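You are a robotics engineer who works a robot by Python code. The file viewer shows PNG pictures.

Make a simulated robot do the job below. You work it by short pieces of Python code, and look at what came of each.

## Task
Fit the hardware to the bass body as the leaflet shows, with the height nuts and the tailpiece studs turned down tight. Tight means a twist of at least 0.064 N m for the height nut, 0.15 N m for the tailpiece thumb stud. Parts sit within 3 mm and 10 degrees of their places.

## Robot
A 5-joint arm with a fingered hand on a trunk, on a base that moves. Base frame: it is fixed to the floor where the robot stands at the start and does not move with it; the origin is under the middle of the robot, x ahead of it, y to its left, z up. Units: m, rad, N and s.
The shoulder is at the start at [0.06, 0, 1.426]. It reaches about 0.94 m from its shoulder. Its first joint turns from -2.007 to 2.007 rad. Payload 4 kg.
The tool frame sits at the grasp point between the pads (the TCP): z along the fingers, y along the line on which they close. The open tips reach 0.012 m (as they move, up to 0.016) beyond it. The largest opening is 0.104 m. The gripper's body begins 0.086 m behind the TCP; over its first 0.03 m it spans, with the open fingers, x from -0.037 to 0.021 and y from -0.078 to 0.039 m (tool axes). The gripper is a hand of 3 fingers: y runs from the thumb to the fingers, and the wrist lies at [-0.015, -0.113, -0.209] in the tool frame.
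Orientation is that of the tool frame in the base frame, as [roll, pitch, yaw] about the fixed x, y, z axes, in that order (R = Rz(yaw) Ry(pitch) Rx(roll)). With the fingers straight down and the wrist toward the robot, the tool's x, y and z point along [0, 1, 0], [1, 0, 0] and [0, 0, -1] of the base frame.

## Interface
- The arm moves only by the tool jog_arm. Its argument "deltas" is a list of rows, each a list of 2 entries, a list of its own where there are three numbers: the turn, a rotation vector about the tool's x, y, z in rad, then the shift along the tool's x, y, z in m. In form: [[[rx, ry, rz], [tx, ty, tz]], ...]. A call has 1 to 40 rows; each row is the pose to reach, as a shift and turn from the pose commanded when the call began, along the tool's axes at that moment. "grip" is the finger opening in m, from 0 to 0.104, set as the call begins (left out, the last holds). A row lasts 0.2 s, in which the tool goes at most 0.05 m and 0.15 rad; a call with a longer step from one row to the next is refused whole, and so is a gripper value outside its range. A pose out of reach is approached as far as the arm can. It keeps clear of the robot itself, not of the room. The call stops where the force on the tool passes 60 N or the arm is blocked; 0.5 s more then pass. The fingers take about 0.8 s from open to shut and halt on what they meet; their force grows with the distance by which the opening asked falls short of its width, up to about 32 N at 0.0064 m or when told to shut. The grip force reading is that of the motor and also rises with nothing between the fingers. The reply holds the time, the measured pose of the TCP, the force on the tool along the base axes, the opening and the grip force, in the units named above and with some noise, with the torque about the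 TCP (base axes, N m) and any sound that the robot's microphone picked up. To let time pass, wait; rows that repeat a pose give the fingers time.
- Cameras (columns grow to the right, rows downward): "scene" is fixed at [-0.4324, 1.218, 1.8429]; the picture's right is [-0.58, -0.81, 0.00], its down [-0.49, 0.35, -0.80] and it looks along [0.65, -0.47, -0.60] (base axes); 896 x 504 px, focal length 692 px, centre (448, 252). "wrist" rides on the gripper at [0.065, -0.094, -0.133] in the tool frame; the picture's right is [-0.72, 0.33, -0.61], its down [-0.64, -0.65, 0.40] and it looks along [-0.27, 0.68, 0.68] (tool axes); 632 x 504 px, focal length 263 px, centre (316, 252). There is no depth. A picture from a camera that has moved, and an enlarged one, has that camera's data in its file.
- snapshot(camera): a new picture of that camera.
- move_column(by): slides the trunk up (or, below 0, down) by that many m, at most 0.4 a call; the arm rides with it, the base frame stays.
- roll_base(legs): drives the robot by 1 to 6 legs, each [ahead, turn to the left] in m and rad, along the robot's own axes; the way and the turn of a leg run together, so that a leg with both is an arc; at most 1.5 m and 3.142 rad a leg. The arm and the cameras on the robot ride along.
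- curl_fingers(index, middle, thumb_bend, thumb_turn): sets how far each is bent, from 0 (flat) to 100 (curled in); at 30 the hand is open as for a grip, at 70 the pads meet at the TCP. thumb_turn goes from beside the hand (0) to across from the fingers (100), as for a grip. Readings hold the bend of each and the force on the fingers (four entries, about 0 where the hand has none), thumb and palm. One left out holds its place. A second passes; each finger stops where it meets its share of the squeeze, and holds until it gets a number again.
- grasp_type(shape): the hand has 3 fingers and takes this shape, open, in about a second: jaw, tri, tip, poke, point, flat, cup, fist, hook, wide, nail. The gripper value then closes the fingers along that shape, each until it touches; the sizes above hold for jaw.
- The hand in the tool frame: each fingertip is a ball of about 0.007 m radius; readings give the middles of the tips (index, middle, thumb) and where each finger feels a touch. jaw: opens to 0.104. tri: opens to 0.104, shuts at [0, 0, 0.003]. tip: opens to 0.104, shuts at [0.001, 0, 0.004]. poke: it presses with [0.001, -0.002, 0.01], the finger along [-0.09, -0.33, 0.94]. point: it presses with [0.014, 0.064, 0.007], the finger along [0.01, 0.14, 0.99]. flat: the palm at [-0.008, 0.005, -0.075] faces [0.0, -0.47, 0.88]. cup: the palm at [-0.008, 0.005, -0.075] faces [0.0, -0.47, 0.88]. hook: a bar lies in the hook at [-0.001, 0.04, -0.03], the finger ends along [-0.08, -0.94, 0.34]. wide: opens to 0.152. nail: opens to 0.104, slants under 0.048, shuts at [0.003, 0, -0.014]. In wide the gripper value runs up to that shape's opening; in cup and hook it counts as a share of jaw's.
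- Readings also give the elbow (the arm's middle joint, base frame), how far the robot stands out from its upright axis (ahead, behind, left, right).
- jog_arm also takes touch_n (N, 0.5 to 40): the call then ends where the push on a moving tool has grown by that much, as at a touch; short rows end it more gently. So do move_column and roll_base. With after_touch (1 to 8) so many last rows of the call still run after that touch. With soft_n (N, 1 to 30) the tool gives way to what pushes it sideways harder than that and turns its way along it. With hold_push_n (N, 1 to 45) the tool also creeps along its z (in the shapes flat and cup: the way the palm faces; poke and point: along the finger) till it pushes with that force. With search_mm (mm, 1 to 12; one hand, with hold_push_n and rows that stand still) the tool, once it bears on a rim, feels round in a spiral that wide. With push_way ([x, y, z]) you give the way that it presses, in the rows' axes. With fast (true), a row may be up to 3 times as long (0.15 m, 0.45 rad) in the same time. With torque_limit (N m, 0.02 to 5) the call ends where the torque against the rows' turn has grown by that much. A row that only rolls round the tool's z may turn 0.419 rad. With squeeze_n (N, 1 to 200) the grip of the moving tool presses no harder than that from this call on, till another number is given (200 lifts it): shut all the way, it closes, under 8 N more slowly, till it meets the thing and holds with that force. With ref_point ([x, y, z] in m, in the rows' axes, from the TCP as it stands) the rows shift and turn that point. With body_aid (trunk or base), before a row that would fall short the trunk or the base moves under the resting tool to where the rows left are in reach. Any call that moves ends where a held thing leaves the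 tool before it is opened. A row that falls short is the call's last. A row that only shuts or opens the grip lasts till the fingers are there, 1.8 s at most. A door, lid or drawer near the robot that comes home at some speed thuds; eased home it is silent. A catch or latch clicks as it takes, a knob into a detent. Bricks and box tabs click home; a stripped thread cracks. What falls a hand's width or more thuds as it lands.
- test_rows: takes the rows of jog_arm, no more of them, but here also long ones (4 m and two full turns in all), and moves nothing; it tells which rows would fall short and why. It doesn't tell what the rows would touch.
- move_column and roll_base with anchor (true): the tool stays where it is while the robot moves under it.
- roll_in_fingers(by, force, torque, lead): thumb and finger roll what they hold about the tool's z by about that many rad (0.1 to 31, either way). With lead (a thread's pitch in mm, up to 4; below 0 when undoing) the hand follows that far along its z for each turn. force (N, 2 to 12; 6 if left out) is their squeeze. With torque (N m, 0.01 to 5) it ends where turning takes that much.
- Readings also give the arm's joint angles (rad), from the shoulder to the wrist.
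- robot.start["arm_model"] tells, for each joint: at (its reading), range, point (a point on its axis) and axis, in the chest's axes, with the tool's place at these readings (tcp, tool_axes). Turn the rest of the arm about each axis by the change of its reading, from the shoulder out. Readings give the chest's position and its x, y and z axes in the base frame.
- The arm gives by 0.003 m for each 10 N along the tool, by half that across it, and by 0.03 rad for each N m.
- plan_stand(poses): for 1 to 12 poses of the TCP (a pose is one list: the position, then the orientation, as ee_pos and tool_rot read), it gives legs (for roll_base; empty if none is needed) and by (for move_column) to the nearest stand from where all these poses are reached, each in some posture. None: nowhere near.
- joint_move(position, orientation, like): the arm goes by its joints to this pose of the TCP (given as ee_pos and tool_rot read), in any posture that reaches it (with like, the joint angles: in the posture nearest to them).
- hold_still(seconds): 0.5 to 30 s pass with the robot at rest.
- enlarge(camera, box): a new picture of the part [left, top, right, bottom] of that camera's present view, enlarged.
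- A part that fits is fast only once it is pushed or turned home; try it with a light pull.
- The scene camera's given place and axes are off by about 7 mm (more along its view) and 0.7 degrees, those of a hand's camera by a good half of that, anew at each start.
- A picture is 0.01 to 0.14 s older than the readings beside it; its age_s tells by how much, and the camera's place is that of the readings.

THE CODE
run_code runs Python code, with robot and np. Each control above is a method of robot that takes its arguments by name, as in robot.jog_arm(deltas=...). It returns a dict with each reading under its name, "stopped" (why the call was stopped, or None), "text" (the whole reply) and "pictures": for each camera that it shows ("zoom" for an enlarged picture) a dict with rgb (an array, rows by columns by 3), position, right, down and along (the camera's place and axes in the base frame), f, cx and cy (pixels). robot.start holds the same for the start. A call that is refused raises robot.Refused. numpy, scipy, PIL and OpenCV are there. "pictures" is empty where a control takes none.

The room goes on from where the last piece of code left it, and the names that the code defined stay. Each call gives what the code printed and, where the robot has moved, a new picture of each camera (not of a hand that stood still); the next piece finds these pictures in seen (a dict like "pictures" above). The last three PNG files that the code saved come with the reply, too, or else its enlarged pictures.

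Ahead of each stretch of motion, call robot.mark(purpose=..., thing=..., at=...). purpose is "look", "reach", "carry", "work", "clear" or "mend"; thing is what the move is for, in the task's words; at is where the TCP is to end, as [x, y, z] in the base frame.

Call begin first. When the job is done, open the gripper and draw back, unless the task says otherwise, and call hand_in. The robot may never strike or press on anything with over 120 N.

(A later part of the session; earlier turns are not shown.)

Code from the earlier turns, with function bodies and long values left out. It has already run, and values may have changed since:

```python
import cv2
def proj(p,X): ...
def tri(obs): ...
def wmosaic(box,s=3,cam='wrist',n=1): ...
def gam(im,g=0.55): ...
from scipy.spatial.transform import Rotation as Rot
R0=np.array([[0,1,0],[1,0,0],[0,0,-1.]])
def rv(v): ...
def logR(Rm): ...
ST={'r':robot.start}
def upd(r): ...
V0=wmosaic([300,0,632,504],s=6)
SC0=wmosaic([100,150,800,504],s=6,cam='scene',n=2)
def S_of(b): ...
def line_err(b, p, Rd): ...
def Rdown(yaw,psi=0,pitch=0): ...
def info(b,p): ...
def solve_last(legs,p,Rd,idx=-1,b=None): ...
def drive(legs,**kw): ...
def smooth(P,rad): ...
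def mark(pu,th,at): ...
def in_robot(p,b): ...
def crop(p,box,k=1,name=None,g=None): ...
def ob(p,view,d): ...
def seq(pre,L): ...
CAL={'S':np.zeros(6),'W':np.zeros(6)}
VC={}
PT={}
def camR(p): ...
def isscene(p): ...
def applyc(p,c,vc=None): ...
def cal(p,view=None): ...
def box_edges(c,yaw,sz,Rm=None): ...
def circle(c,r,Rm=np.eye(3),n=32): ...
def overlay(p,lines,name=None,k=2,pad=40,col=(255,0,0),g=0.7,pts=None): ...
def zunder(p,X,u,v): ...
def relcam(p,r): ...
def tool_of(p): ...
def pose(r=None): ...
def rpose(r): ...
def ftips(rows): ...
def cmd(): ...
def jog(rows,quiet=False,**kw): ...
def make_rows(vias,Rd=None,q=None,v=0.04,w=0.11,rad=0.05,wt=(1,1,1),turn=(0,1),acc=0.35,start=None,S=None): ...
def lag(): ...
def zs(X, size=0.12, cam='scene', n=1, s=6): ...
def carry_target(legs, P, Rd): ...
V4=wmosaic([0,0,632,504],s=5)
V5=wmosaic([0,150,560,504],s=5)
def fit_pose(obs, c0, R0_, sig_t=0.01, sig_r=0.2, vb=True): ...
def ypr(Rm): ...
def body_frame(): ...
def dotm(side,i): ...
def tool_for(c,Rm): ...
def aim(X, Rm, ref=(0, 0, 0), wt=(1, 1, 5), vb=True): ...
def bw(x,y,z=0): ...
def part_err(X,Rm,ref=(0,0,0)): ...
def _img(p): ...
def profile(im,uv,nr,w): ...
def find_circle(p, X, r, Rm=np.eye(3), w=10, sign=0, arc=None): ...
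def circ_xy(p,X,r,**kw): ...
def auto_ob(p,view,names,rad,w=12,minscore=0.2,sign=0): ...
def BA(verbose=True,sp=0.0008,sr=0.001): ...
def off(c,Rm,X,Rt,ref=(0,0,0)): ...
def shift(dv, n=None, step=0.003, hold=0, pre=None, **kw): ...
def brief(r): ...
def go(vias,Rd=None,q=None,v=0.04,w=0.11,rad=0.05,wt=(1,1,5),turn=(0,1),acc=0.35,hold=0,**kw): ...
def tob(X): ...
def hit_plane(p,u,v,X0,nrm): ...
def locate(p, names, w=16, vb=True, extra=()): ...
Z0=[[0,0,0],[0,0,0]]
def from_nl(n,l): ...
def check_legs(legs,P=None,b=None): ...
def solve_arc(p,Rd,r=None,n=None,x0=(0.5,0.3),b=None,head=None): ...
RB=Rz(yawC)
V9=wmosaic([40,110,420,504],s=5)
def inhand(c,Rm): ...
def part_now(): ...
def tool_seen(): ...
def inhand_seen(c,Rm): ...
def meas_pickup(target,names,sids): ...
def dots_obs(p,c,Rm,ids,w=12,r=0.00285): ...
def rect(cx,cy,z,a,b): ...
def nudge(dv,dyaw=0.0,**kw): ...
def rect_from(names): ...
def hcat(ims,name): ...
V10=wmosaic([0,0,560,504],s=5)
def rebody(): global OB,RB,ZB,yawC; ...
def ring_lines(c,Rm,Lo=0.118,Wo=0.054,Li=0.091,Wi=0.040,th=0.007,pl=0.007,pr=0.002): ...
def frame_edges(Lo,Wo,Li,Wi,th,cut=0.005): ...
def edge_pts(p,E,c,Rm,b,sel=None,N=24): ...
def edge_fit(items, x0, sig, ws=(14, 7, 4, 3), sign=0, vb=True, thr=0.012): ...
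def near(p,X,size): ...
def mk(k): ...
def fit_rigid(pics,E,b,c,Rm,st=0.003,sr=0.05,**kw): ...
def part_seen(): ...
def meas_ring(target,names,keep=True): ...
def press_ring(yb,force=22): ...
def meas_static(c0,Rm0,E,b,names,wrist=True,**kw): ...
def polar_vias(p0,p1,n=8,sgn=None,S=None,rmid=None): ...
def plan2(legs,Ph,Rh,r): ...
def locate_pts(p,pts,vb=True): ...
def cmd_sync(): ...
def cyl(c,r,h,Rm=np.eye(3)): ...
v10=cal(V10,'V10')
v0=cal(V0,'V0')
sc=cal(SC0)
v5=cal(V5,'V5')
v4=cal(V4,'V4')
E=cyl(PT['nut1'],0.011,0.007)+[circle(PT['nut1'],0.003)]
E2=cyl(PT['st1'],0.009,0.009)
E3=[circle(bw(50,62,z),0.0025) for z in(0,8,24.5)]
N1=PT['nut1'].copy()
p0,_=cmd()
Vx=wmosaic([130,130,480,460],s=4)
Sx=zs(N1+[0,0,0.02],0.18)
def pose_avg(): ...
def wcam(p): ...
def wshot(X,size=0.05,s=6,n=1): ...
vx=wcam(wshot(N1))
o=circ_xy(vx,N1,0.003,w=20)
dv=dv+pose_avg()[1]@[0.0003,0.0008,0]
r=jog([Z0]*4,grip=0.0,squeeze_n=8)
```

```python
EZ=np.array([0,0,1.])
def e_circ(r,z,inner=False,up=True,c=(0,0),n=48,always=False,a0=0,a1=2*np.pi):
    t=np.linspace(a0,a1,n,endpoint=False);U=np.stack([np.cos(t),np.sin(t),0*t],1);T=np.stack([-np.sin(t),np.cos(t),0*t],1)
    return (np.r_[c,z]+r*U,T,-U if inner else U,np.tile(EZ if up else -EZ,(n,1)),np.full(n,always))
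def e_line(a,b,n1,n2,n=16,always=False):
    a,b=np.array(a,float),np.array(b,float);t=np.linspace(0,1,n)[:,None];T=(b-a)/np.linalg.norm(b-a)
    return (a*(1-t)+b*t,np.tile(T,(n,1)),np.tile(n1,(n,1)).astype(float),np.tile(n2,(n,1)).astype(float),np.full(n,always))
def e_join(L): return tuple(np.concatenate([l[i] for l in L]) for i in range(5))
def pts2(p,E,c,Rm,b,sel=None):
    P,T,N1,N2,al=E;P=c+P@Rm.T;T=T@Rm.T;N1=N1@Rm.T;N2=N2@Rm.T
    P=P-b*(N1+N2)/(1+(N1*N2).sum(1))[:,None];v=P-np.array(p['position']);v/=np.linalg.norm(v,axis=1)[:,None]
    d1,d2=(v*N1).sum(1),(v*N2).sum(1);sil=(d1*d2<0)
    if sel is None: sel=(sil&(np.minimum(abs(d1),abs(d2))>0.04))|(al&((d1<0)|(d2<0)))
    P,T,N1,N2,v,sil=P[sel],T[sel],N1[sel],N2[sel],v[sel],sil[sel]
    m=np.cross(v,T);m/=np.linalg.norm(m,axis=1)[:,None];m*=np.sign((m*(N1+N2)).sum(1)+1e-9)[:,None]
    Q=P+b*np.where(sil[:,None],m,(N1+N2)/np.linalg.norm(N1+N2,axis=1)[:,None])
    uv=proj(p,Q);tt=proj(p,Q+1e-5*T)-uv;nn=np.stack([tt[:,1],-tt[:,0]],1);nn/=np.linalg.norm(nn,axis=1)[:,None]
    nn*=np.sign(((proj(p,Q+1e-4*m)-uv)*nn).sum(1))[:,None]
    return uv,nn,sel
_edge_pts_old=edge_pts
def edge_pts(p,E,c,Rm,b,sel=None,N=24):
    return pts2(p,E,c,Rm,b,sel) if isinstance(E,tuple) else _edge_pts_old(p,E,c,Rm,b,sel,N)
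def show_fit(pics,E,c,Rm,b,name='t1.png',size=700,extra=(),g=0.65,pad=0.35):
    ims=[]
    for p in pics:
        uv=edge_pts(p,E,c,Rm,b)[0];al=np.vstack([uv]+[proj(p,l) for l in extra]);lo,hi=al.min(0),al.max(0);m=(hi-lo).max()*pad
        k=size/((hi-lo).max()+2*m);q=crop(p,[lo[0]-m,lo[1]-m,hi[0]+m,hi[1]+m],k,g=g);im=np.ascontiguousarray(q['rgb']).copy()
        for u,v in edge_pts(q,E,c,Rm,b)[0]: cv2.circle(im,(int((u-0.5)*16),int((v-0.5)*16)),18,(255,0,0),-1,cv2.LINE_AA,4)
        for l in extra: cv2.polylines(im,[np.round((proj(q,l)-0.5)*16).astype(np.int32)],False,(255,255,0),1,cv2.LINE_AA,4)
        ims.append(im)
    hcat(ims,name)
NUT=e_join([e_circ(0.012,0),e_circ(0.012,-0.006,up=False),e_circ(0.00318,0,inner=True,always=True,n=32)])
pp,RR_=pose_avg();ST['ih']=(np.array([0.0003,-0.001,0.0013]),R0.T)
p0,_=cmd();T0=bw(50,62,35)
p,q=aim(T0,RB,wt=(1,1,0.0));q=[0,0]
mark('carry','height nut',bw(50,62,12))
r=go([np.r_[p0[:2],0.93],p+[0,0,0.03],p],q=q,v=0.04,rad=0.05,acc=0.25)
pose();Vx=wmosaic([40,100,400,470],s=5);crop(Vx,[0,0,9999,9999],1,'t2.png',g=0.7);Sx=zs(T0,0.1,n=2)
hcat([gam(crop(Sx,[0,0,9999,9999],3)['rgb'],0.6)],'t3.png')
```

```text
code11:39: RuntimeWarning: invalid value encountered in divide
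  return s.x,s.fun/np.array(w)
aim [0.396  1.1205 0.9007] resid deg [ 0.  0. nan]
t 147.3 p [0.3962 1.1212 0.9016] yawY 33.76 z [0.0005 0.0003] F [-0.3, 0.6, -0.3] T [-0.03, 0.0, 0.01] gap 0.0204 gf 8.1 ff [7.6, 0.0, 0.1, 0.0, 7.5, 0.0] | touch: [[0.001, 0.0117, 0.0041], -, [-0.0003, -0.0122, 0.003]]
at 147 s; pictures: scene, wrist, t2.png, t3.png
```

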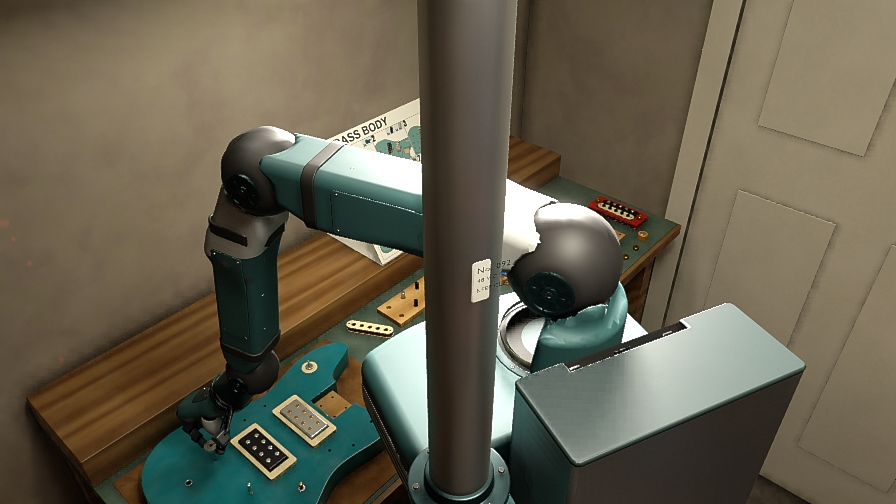

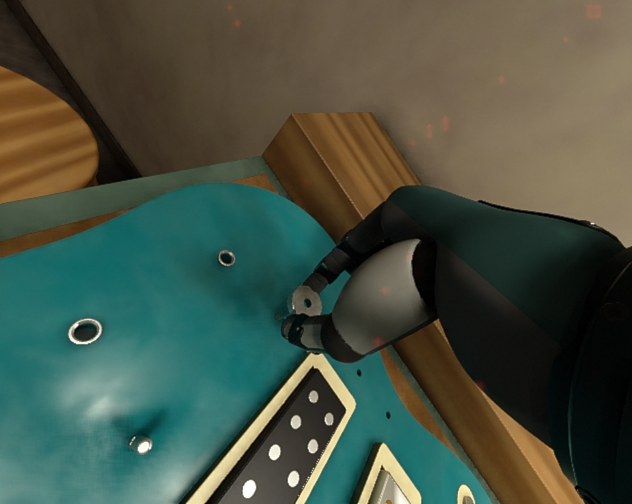

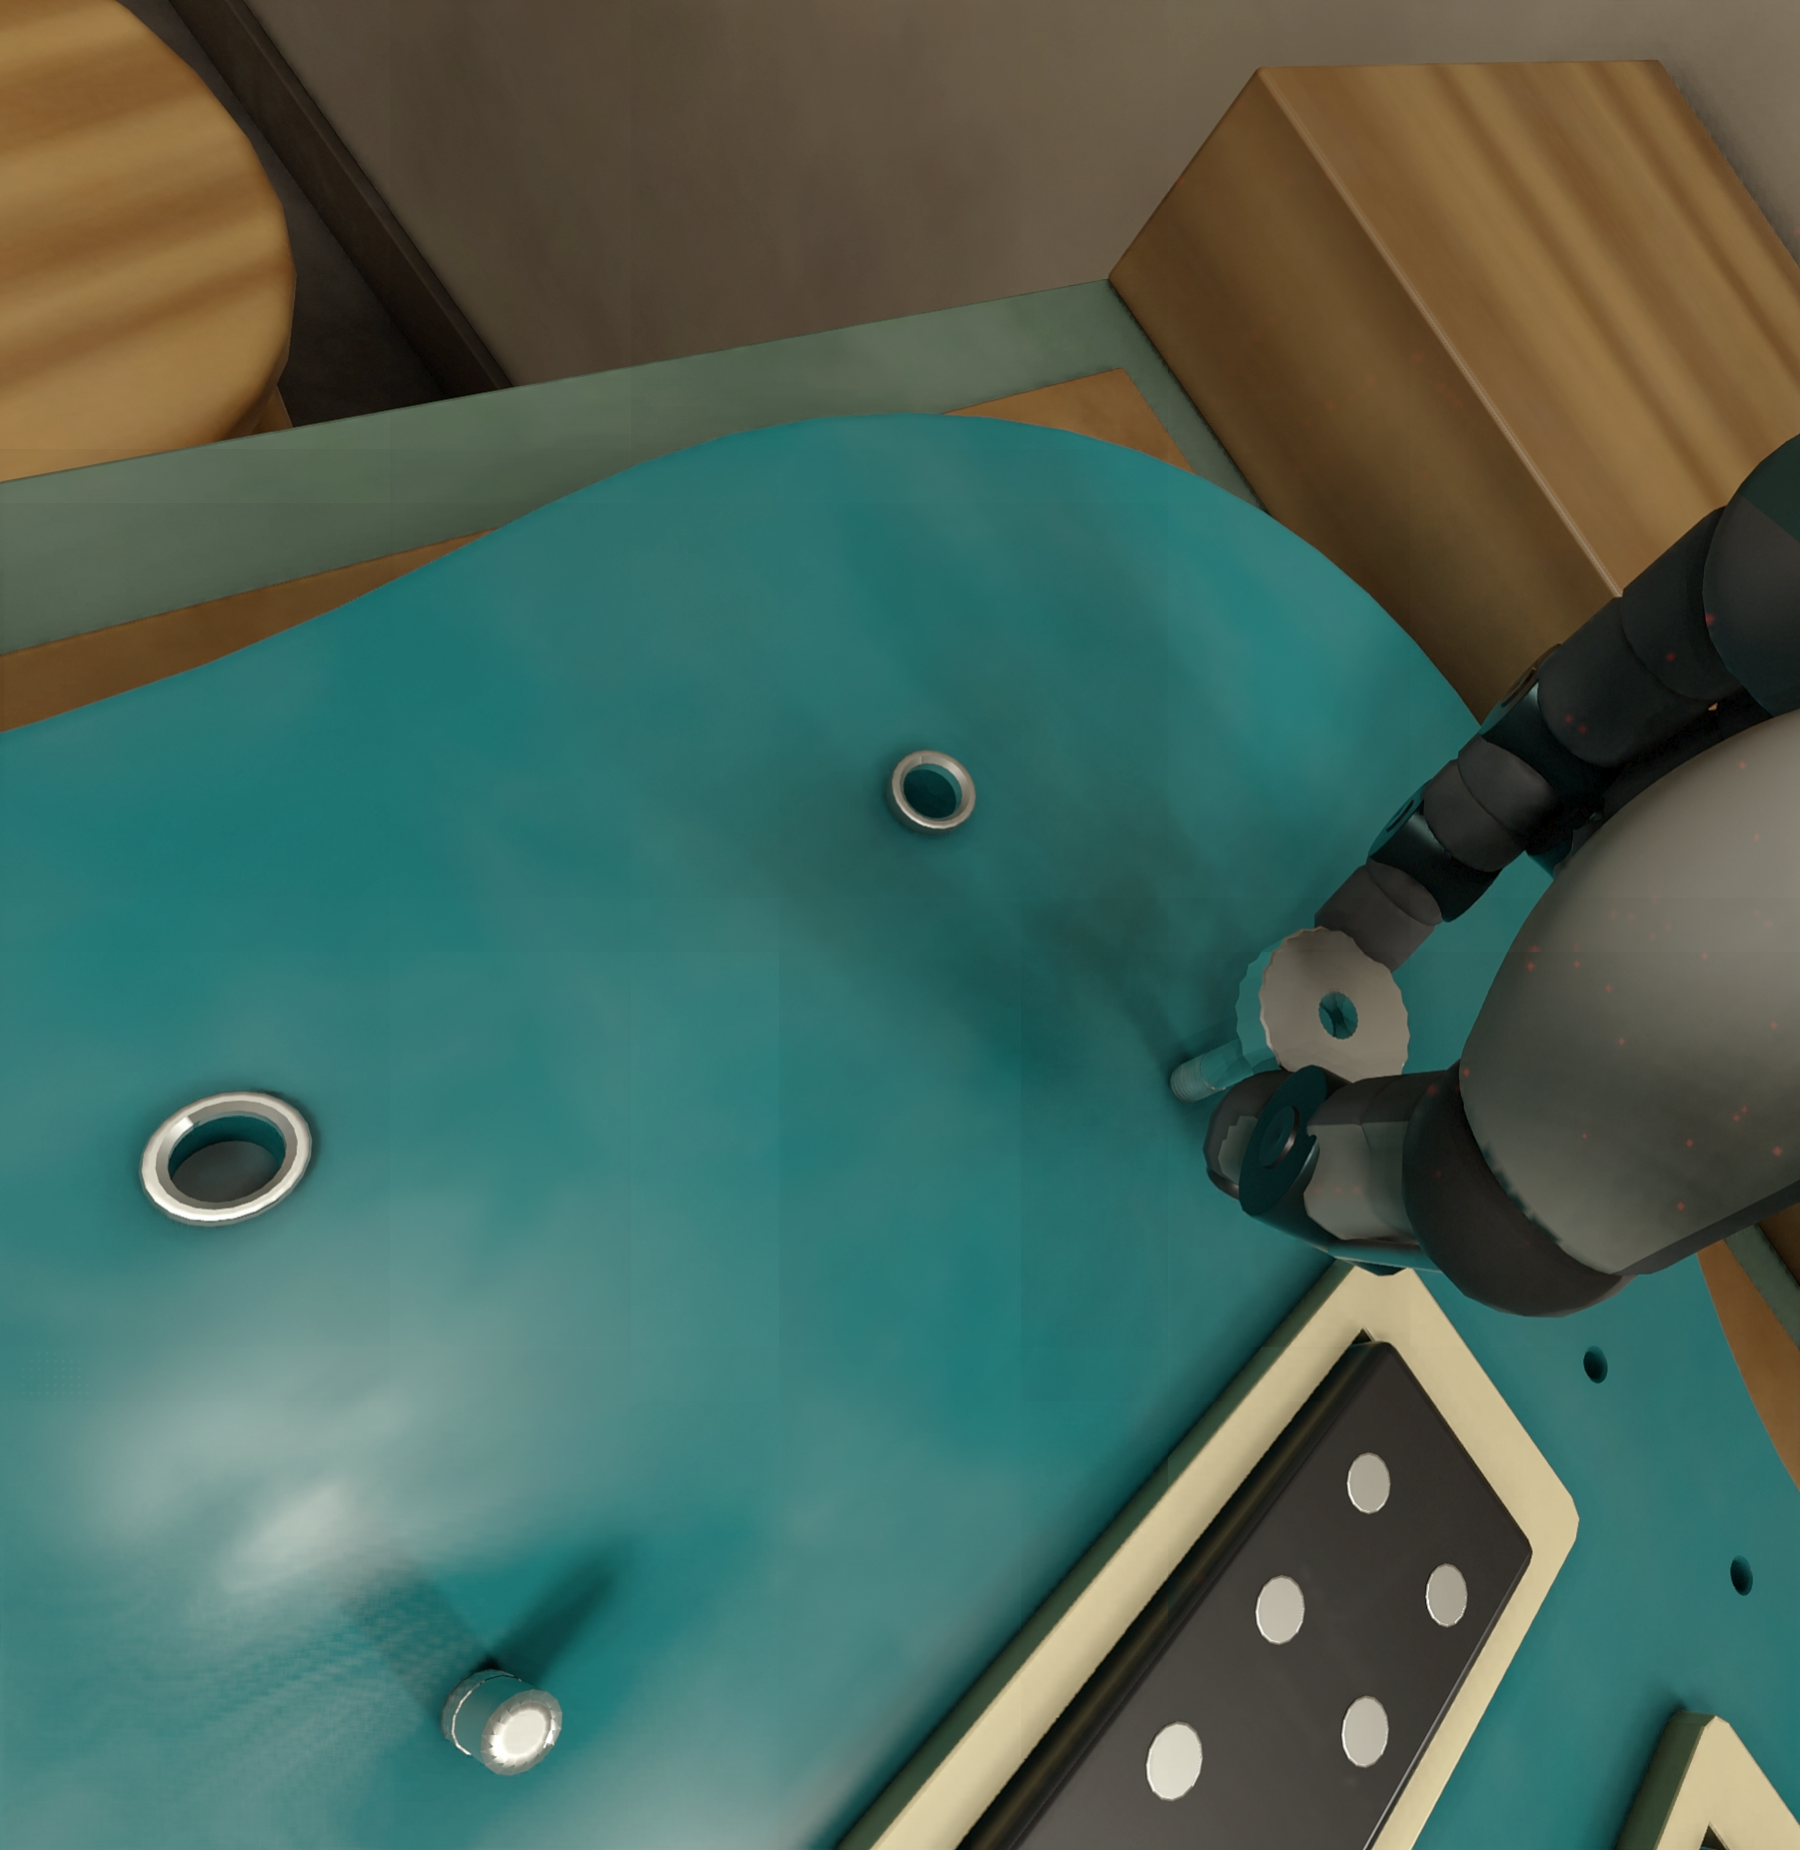

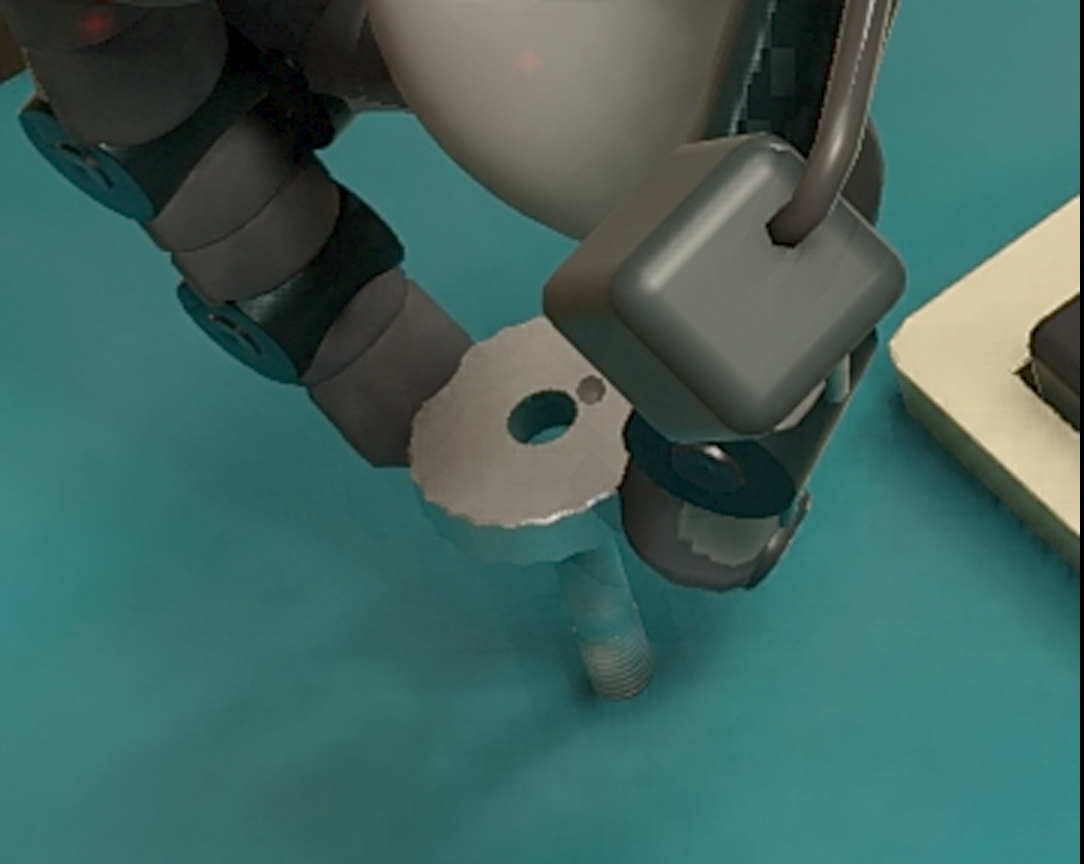

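```python
import inspect
vx=locate(Vx,['buF','buN','th1','th2'])
c,Rm=part_seen();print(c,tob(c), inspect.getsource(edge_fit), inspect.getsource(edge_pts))
print([a[:2] for a in NUT])
print(np.unique(np.round(np.linalg.norm(NUT[0][:,:2],axis=1),4)),np.unique(NUT[0][:,2]))
sx=cal(Sx)
post=cyl(bw(50,62,0),0.0028,0.0245) if 'cyl' in globals() else None
```

```text
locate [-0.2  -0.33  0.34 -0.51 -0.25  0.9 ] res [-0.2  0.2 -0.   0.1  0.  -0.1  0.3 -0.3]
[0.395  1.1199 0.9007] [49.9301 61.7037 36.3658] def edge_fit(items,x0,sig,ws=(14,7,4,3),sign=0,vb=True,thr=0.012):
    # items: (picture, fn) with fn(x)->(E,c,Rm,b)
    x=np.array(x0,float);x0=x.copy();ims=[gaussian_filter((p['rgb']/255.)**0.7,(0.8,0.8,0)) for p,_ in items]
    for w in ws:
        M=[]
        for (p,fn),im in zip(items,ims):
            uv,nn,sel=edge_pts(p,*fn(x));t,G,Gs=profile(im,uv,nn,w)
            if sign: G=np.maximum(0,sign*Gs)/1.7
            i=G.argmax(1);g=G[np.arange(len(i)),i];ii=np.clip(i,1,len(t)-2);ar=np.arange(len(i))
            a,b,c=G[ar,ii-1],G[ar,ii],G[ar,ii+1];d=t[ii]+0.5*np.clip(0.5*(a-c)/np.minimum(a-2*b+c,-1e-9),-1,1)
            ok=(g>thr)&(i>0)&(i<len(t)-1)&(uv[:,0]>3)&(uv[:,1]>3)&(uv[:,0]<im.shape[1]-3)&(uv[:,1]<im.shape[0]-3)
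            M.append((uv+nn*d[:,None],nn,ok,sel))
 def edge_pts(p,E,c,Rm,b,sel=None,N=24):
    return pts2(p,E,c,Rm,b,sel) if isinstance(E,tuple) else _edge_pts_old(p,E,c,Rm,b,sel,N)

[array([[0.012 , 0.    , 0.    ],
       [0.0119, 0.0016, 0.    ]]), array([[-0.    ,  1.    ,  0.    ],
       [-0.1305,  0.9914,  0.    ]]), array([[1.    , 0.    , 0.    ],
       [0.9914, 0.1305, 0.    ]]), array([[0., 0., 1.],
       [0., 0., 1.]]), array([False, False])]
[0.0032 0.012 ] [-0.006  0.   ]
at 147 s; pictures: none, as the robot has not moved
```

```python
c1,Rm1=fit_rigid([vx],NUT,0.0,c,Rm,st=[0.002,0.002,0.002],sr=[0.05,0.05,0.001]) if False else (None,None)
```

```text
at 147 s; pictures: none, as the robot has not moved
```

```python
c1,Rm1=fit_rigid([vx],NUT,0.0004,c,Rm,st=[0.002,0.002,0.002],sr=[0.05,0.05,0.001],ws=(24,12,6,4))
print(tob(c1),np.degrees(logR(Rm1@Rm.T)))
show_fit([vx,sx],NUT,c1,Rm1,0.0004,extra=cyl(bw(50,62,24.5),0.0028,0.0245),size=900,pad=0.25)
```

```text
edge fit n 64 inl 43 med 0.66 sd [ 0.6   0.06  0.74 15.39 14.59  1.  ]
[51.5142 61.4914 36.2051] [-1.1065  1.65    0.    ]
at 147 s; pictures: t1.png
```

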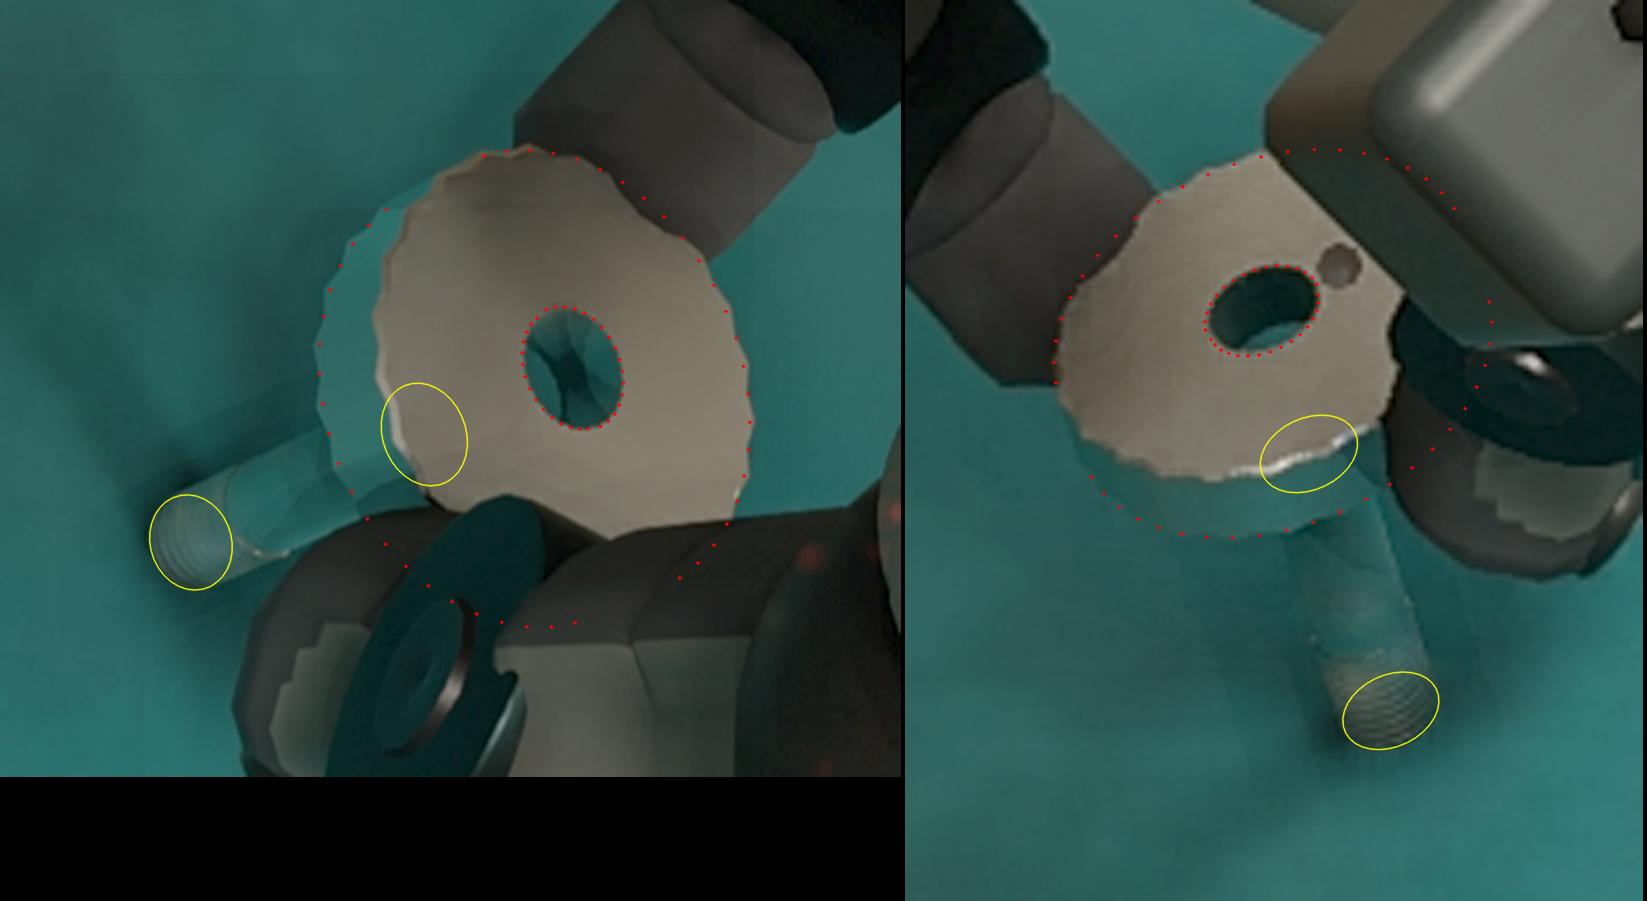

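```python
c2,Rm2=fit_rigid([vx,sx],NUT,0.0004,c1,Rm,st=[0.002,0.002,0.002],sr=[0.05,0.05,0.001],ws=(8,5,3))
print(tob(c2),np.degrees(RB.T@logR(Rm2@Rm.T)), Rm2[:,2]@RB)
for p in (vx,sx):
    o=circ_xy(p,c2,0.00318,sign=1,w=6);print(tob(o[0]),o[1:3])
o1=circ_xy(vx,c2,0.00318,sign=1,w=6);o2=circ_xy(sx,c2,0.00318,sign=1,w=6)
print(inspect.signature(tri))
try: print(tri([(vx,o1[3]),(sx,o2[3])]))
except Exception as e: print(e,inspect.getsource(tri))
ims=[]
for p in (vx,sx):
    uv=proj(p,bw(50,62,8));h=0.012*p['f']/((bw(50,62,8)-p['position'])@p['along'])
    q=crop(p,[uv[0]-h,uv[1]-h,uv[0]+h,uv[1]+h],900/(2*h),g=0.8);im=q['rgb'].astype(float);m=im.mean((0,1));im=np.ascontiguousarray(((im-m)*2.5+m).clip(0,255).astype(np.uint8))
    for l in [circle(bw(50,62,z),0.0028) for z in (0,8,16,24.5)]: cv2.polylines(im,[np.round((proj(q,l)-0.5)*16).astype(np.int32)],False,(255,255,0),1,cv2.LINE_AA,4)
    ims.append(im)
hcat(ims,'t1.png')
```

```text
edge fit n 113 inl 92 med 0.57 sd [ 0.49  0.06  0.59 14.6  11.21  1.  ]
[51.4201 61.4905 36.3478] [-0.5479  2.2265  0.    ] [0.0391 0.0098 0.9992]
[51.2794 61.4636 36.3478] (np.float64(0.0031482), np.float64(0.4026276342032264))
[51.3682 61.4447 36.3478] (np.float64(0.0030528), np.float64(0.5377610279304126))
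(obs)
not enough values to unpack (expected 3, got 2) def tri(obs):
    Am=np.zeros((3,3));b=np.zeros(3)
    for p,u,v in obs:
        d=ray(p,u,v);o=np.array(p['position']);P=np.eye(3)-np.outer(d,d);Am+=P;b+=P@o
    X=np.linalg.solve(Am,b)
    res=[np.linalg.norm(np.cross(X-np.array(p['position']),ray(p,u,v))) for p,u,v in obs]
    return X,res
at 147 s; pictures: t1.png
```

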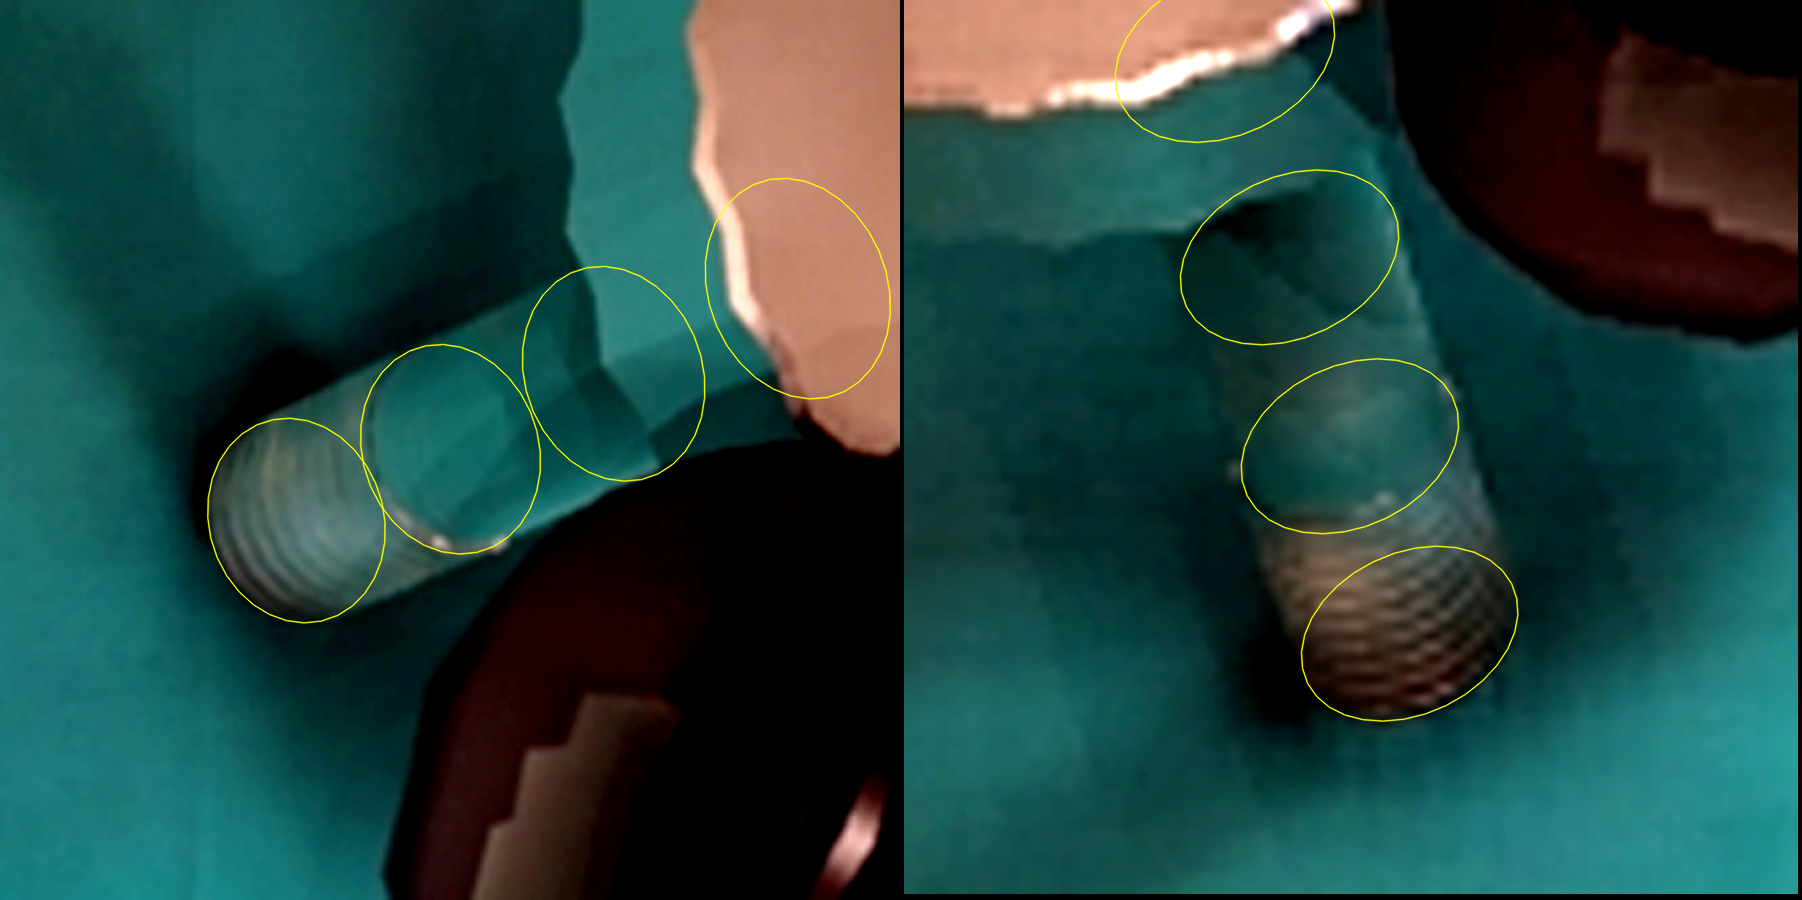

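```python
mark('carry','height nut',bw(50,62,14))
r=shift([0,0,-0.005],n=2,pre=RB@np.array([-0.0008,0.0004,0]))
print(r['fingertips'],[l for l in r['text'].split('\n') if 'touch' in l])
Vx=wmosaic([20,20,480,420],s=4);Sx=zs(bw(50,62,25),0.08)
vx=locate(Vx,['buF','buN','th1','th2']);sx=cal(Sx)
c,Rm=part_seen();print(tob(c))
c2,Rm2=fit_rigid([vx,sx],NUT,0.0004,c+RB@np.array([0.001,0,0]),Rm,st=[0.002,0.002,0.002],sr=[0.05,0.05,0.001],ws=(16,8,5,3))
print(tob(c2),Rm2[:,2]@RB)
show_fit([vx,sx],NUT,c2,Rm2,0.0004,extra=cyl(bw(50,62,24.5),0.0028,0.0245),size=800,pad=0.25)
```

```text
t 148.0 p [0.3955 1.1211 0.8964] yawY 33.76 z [0.0005 0.0003] F [0.1, -0.1, -0.7] T [0.01, -0.02, 0.0] gap 0.0204 gf 8.0 ff [7.7, 0.0, 0.0, 0.1, 7.6, 0.0] | touch: [[0.0005, 0.0114, 0.0044], -, [-0.0004, -0.0127, 0.0028]]
[[0.0002, 0.0152, 0.0052], [-0.0089, -0.0025, -0.0577], [-0.0002, -0.0198, 0.0038]] ['touch: [[0.0005, 0.0114, 0.0044], -, [-0.0004, -0.0127, 0.0028]]']
  locate [ 0.2   0.31  0.71 -0.35 -0.38  0.52] res [-0.4  0.2  0.  -0.1  0.1 -0.1  0.4 -0.2]
[49.1997 61.6396 31.2183]
edge fit n 115 inl 90 med 0.55 sd [ 0.56  0.06  0.67 17.34 12.83  1.  ]
[50.6576 61.4733 31.2291] [0.0355 0.0168 0.9992]
at 148 s; pictures: scene, wrist, t1.png
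```

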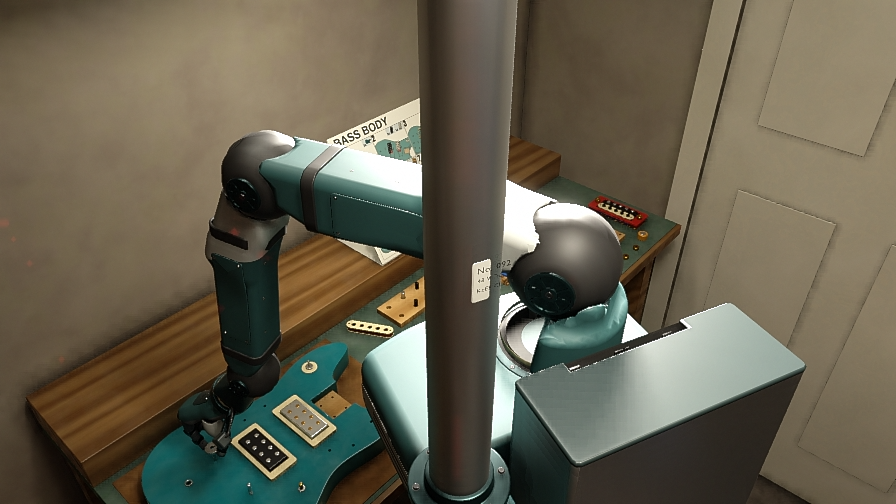

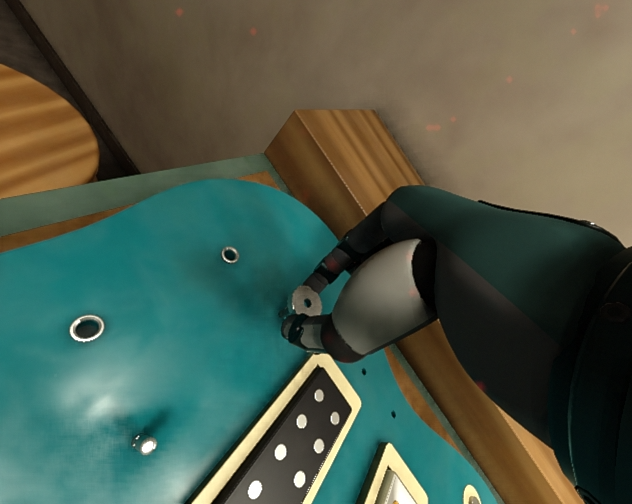

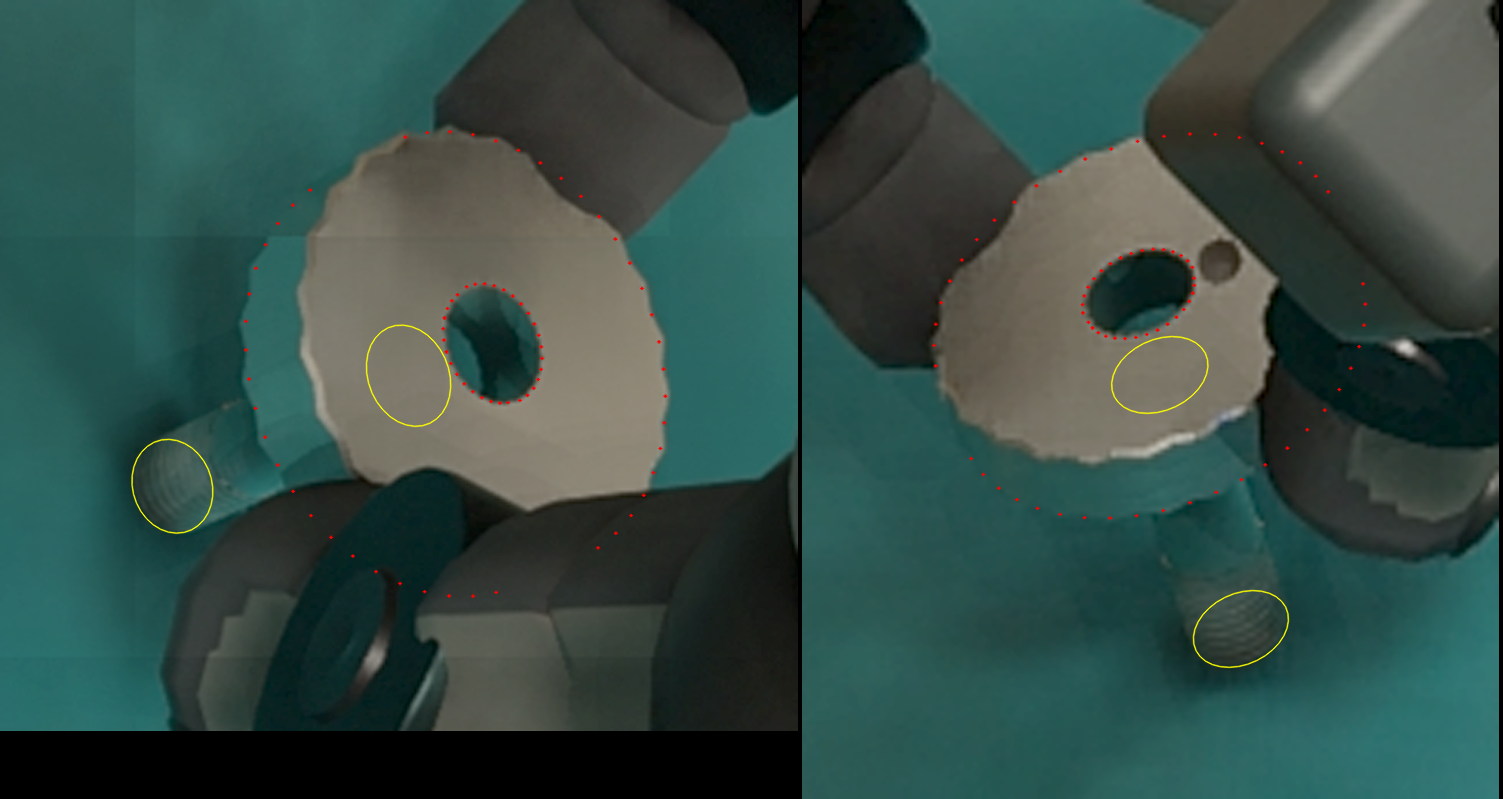

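```python
r=shift([0,0,-0.019],step=0.002,pre=RB@np.array([-0.0001,0.0005,0]),touch_n=2.5)
print(tob(pose()[0]))
Vx=wmosaic([20,20,480,420],s=4);Sx=zs(bw(50,62,20),0.08)
vx=locate(Vx,['buF','buN','th1','th2']);sx=cal(Sx)
c,Rm=part_seen();print(tob(c))
c2,Rm2=fit_rigid([vx,sx],NUT,0.0004,c+RB@np.array([0.001,0,0]),Rm,st=[0.002,0.002,0.002],sr=[0.05,0.05,0.001],ws=(16,8,5,3))
print(tob(c2),Rm2[:,2]@RB)
show_fit([vx,sx],NUT,c2,Rm2,0.0004,extra=cyl(bw(50,62,24.5),0.0028,0.0245),size=800,pad=0.25)
```

```text
t 150.4 p [0.3958 1.1189 0.8776] yawY 33.76 z [0.001  0.0031] F [0.3, 0.4, 1.5] T [0.04, -0.05, 0.0] gap 0.0202 gf 7.8 ff [11.0, 0.0, 0.0, 0.0, 7.1, 0.1] | touch: [[0.0007, 0.0121, 0.0061], -, [-0.0008, -0.0126, 0.0028]]
[49.5119 61.3018 13.0098]
  locate [ 0.19  0.76  0.21  0.14 -0.07  0.04] res [-0.1 -0.2  0.1 -0.  -0.   0.3  0.1 -0.1]
[48.856  61.9543 11.9291]
edge fit n 94 inl 77 med 0.43 sd [ 0.65  0.06  0.77 19.44 13.65  1.  ]
[49.6399 62.0574 13.0705] [0.0479 0.0283 0.9985]
at 150 s; pictures: scene, wrist, t1.png
```

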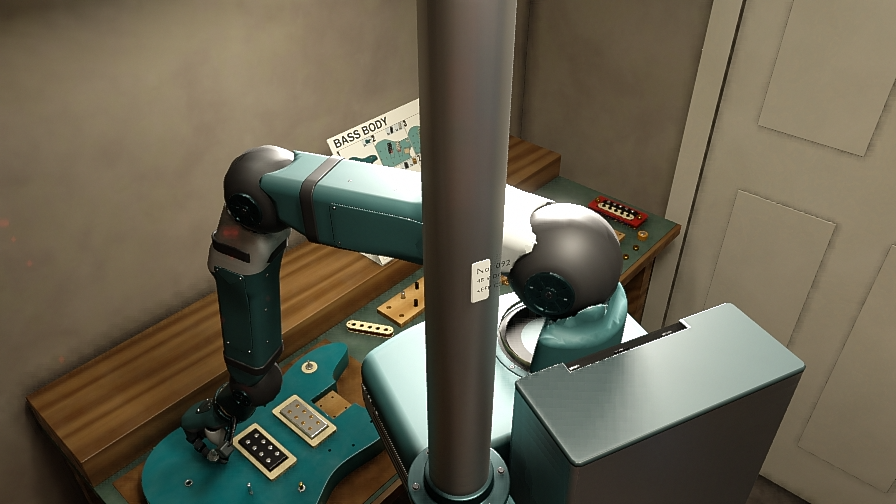

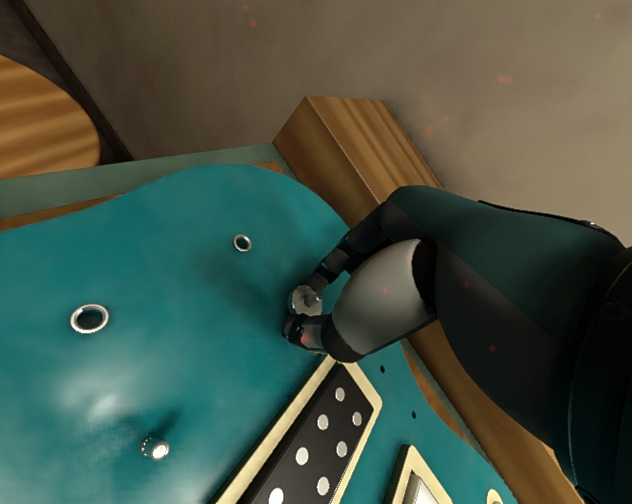

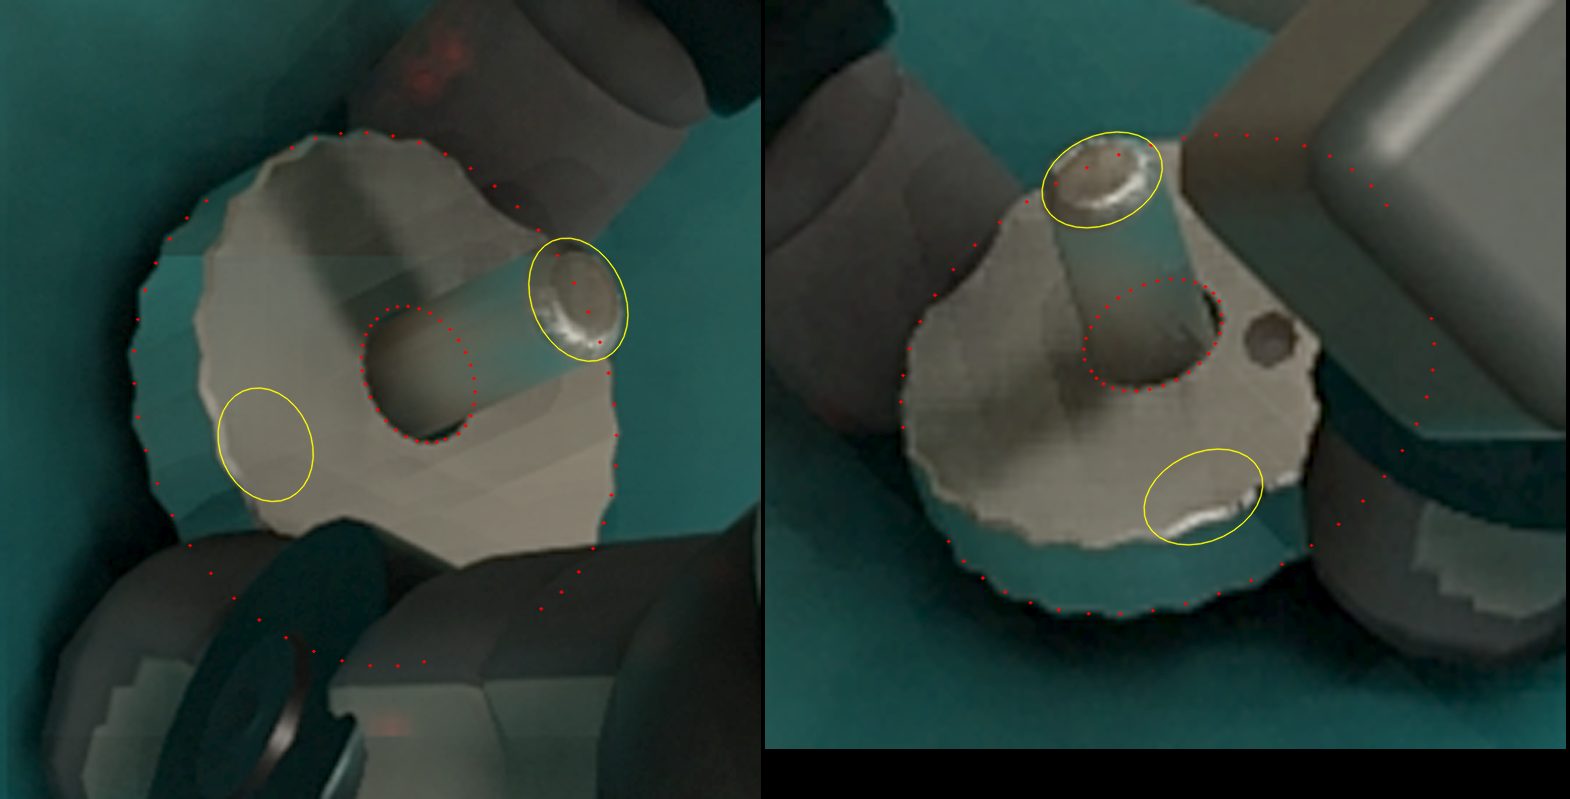

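```python
mark('work','height nut',bw(50,62,14))
r=shift([0,0,0.0012],n=1,pre=RB@np.array([0.0003,0.0002,0]))
def nutlook(P,names,z0,name='t1.png'):
    global Vx,Sx,vx,sx
    Vx=wmosaic([20,20,480,480],s=4);Sx=zs(P+EZ*0.015,0.08)
    vx=locate(Vx,names);sx=cal(Sx)
    c2,Rm2=fit_rigid([vx,sx],NUT,0.0004,P+EZ*z0,np.eye(3),st=[0.0001,0.0001,0.003],sr=[0.01,0.01,0.001],ws=(24,12,6,4,3))
    print('nut top',tob(c2),Rm2[:,2]@RB,'tcp',tob(tool_seen()[0]))
    show_fit([vx,sx],NUT,c2,Rm2,0.0004,extra=cyl(P+EZ*0.0245,0.0028,0.0245),size=800,pad=0.3,name=name)
    return c2
r=upd(robot.roll_in_fingers(by=6.28,force=6,torque=0.075,lead=0.2));brief(r);print(r['text'])
nutlook(bw(50,62,0),['buF','buN','th1','th2'],0.012)
```

```text
t 150.7 p [0.3958 1.1189 0.8777] yawY 33.76 z [0.001  0.0031] F [0.7, 0.4, -1.9] T [-0.03, -0.03, -0.04] gap 0.0202 gf 7.6 ff [8.6, 0.0, 0.0, 0.1, 7.1, 0.1] | touch: [[0.0011, 0.0109, 0.0042], -, [-0.0009, -0.0127, 0.0032]]
t 169.3 p [0.3947 1.122  0.8771] yawY 33.76 z [-0.0006  0.002 ] F [0.0, 0.3, -0.5] T [-0.02, -0.02, -0.02] gap 0.0287 gf 0.0 ff [0.0, 0.0, 0.0, 0.0, 0.0, 0.0] | fingers rolled: 6.248 / strokes: 9
t: 169.3
ee_pos: [0.3947, 1.122, 0.8771]
tool_rot: [3.141, -0.002, 2.16]
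contact_force: [0.0, 0.3, -0.5]
torque: [-0.02, -0.02, -0.02]
finger_gap: 0.0287
grip_force: 0.0
shape: tip
bend: [60.0, 95.0, 60.0, 100.0]
finger forces: [0.0, 0.0, 0.0, 0.0, 0.0, 0.0]
fingertips: [[0.0057, 0.0198, 0.0035], [-0.0082, -0.0014, -0.05], [-0.0043, -0.0218, 0.0036]]
joint angles: [-0.756, 1.44, 0.0, 1.567, 0.0, -0.511, 0.002]
elbow: [0.2405, 0.9984, 1.4329]
trunk travel left (down, up): [-0.939, 0.051]
robot x, y, heading: [-0.1048, 0.8175, -0.163]
stands out: [0.488, 0.286, 0.424, 0.326]
chest position: [-0.1044, 0.8164, 1.4257]
chest axes: [[0.9866, -0.1629, 0.0], [0.1629, 0.9866, -0.0002], [0.0001, 0.0002, 1.0]]
fingers rolled: 6.248
strokes: 9
  locate [-0.25 -0.05  0.59 -0.18 -0.24  1.31] res [ 0.1  0.  -0.1  0.3  0.1 -0.3  0.1 -0.2]
edge fit n 116 inl 100 med 0.41 sd [ 0.1   0.05  0.14  9.54 11.14  1.  ]
nut top [50.0121 62.0904 10.7464] [ 0.014  -0.001   0.9999] tcp [50.3487 62.2493 13.7421]
at 169 s; pictures: scene, wrist, t1.png
```

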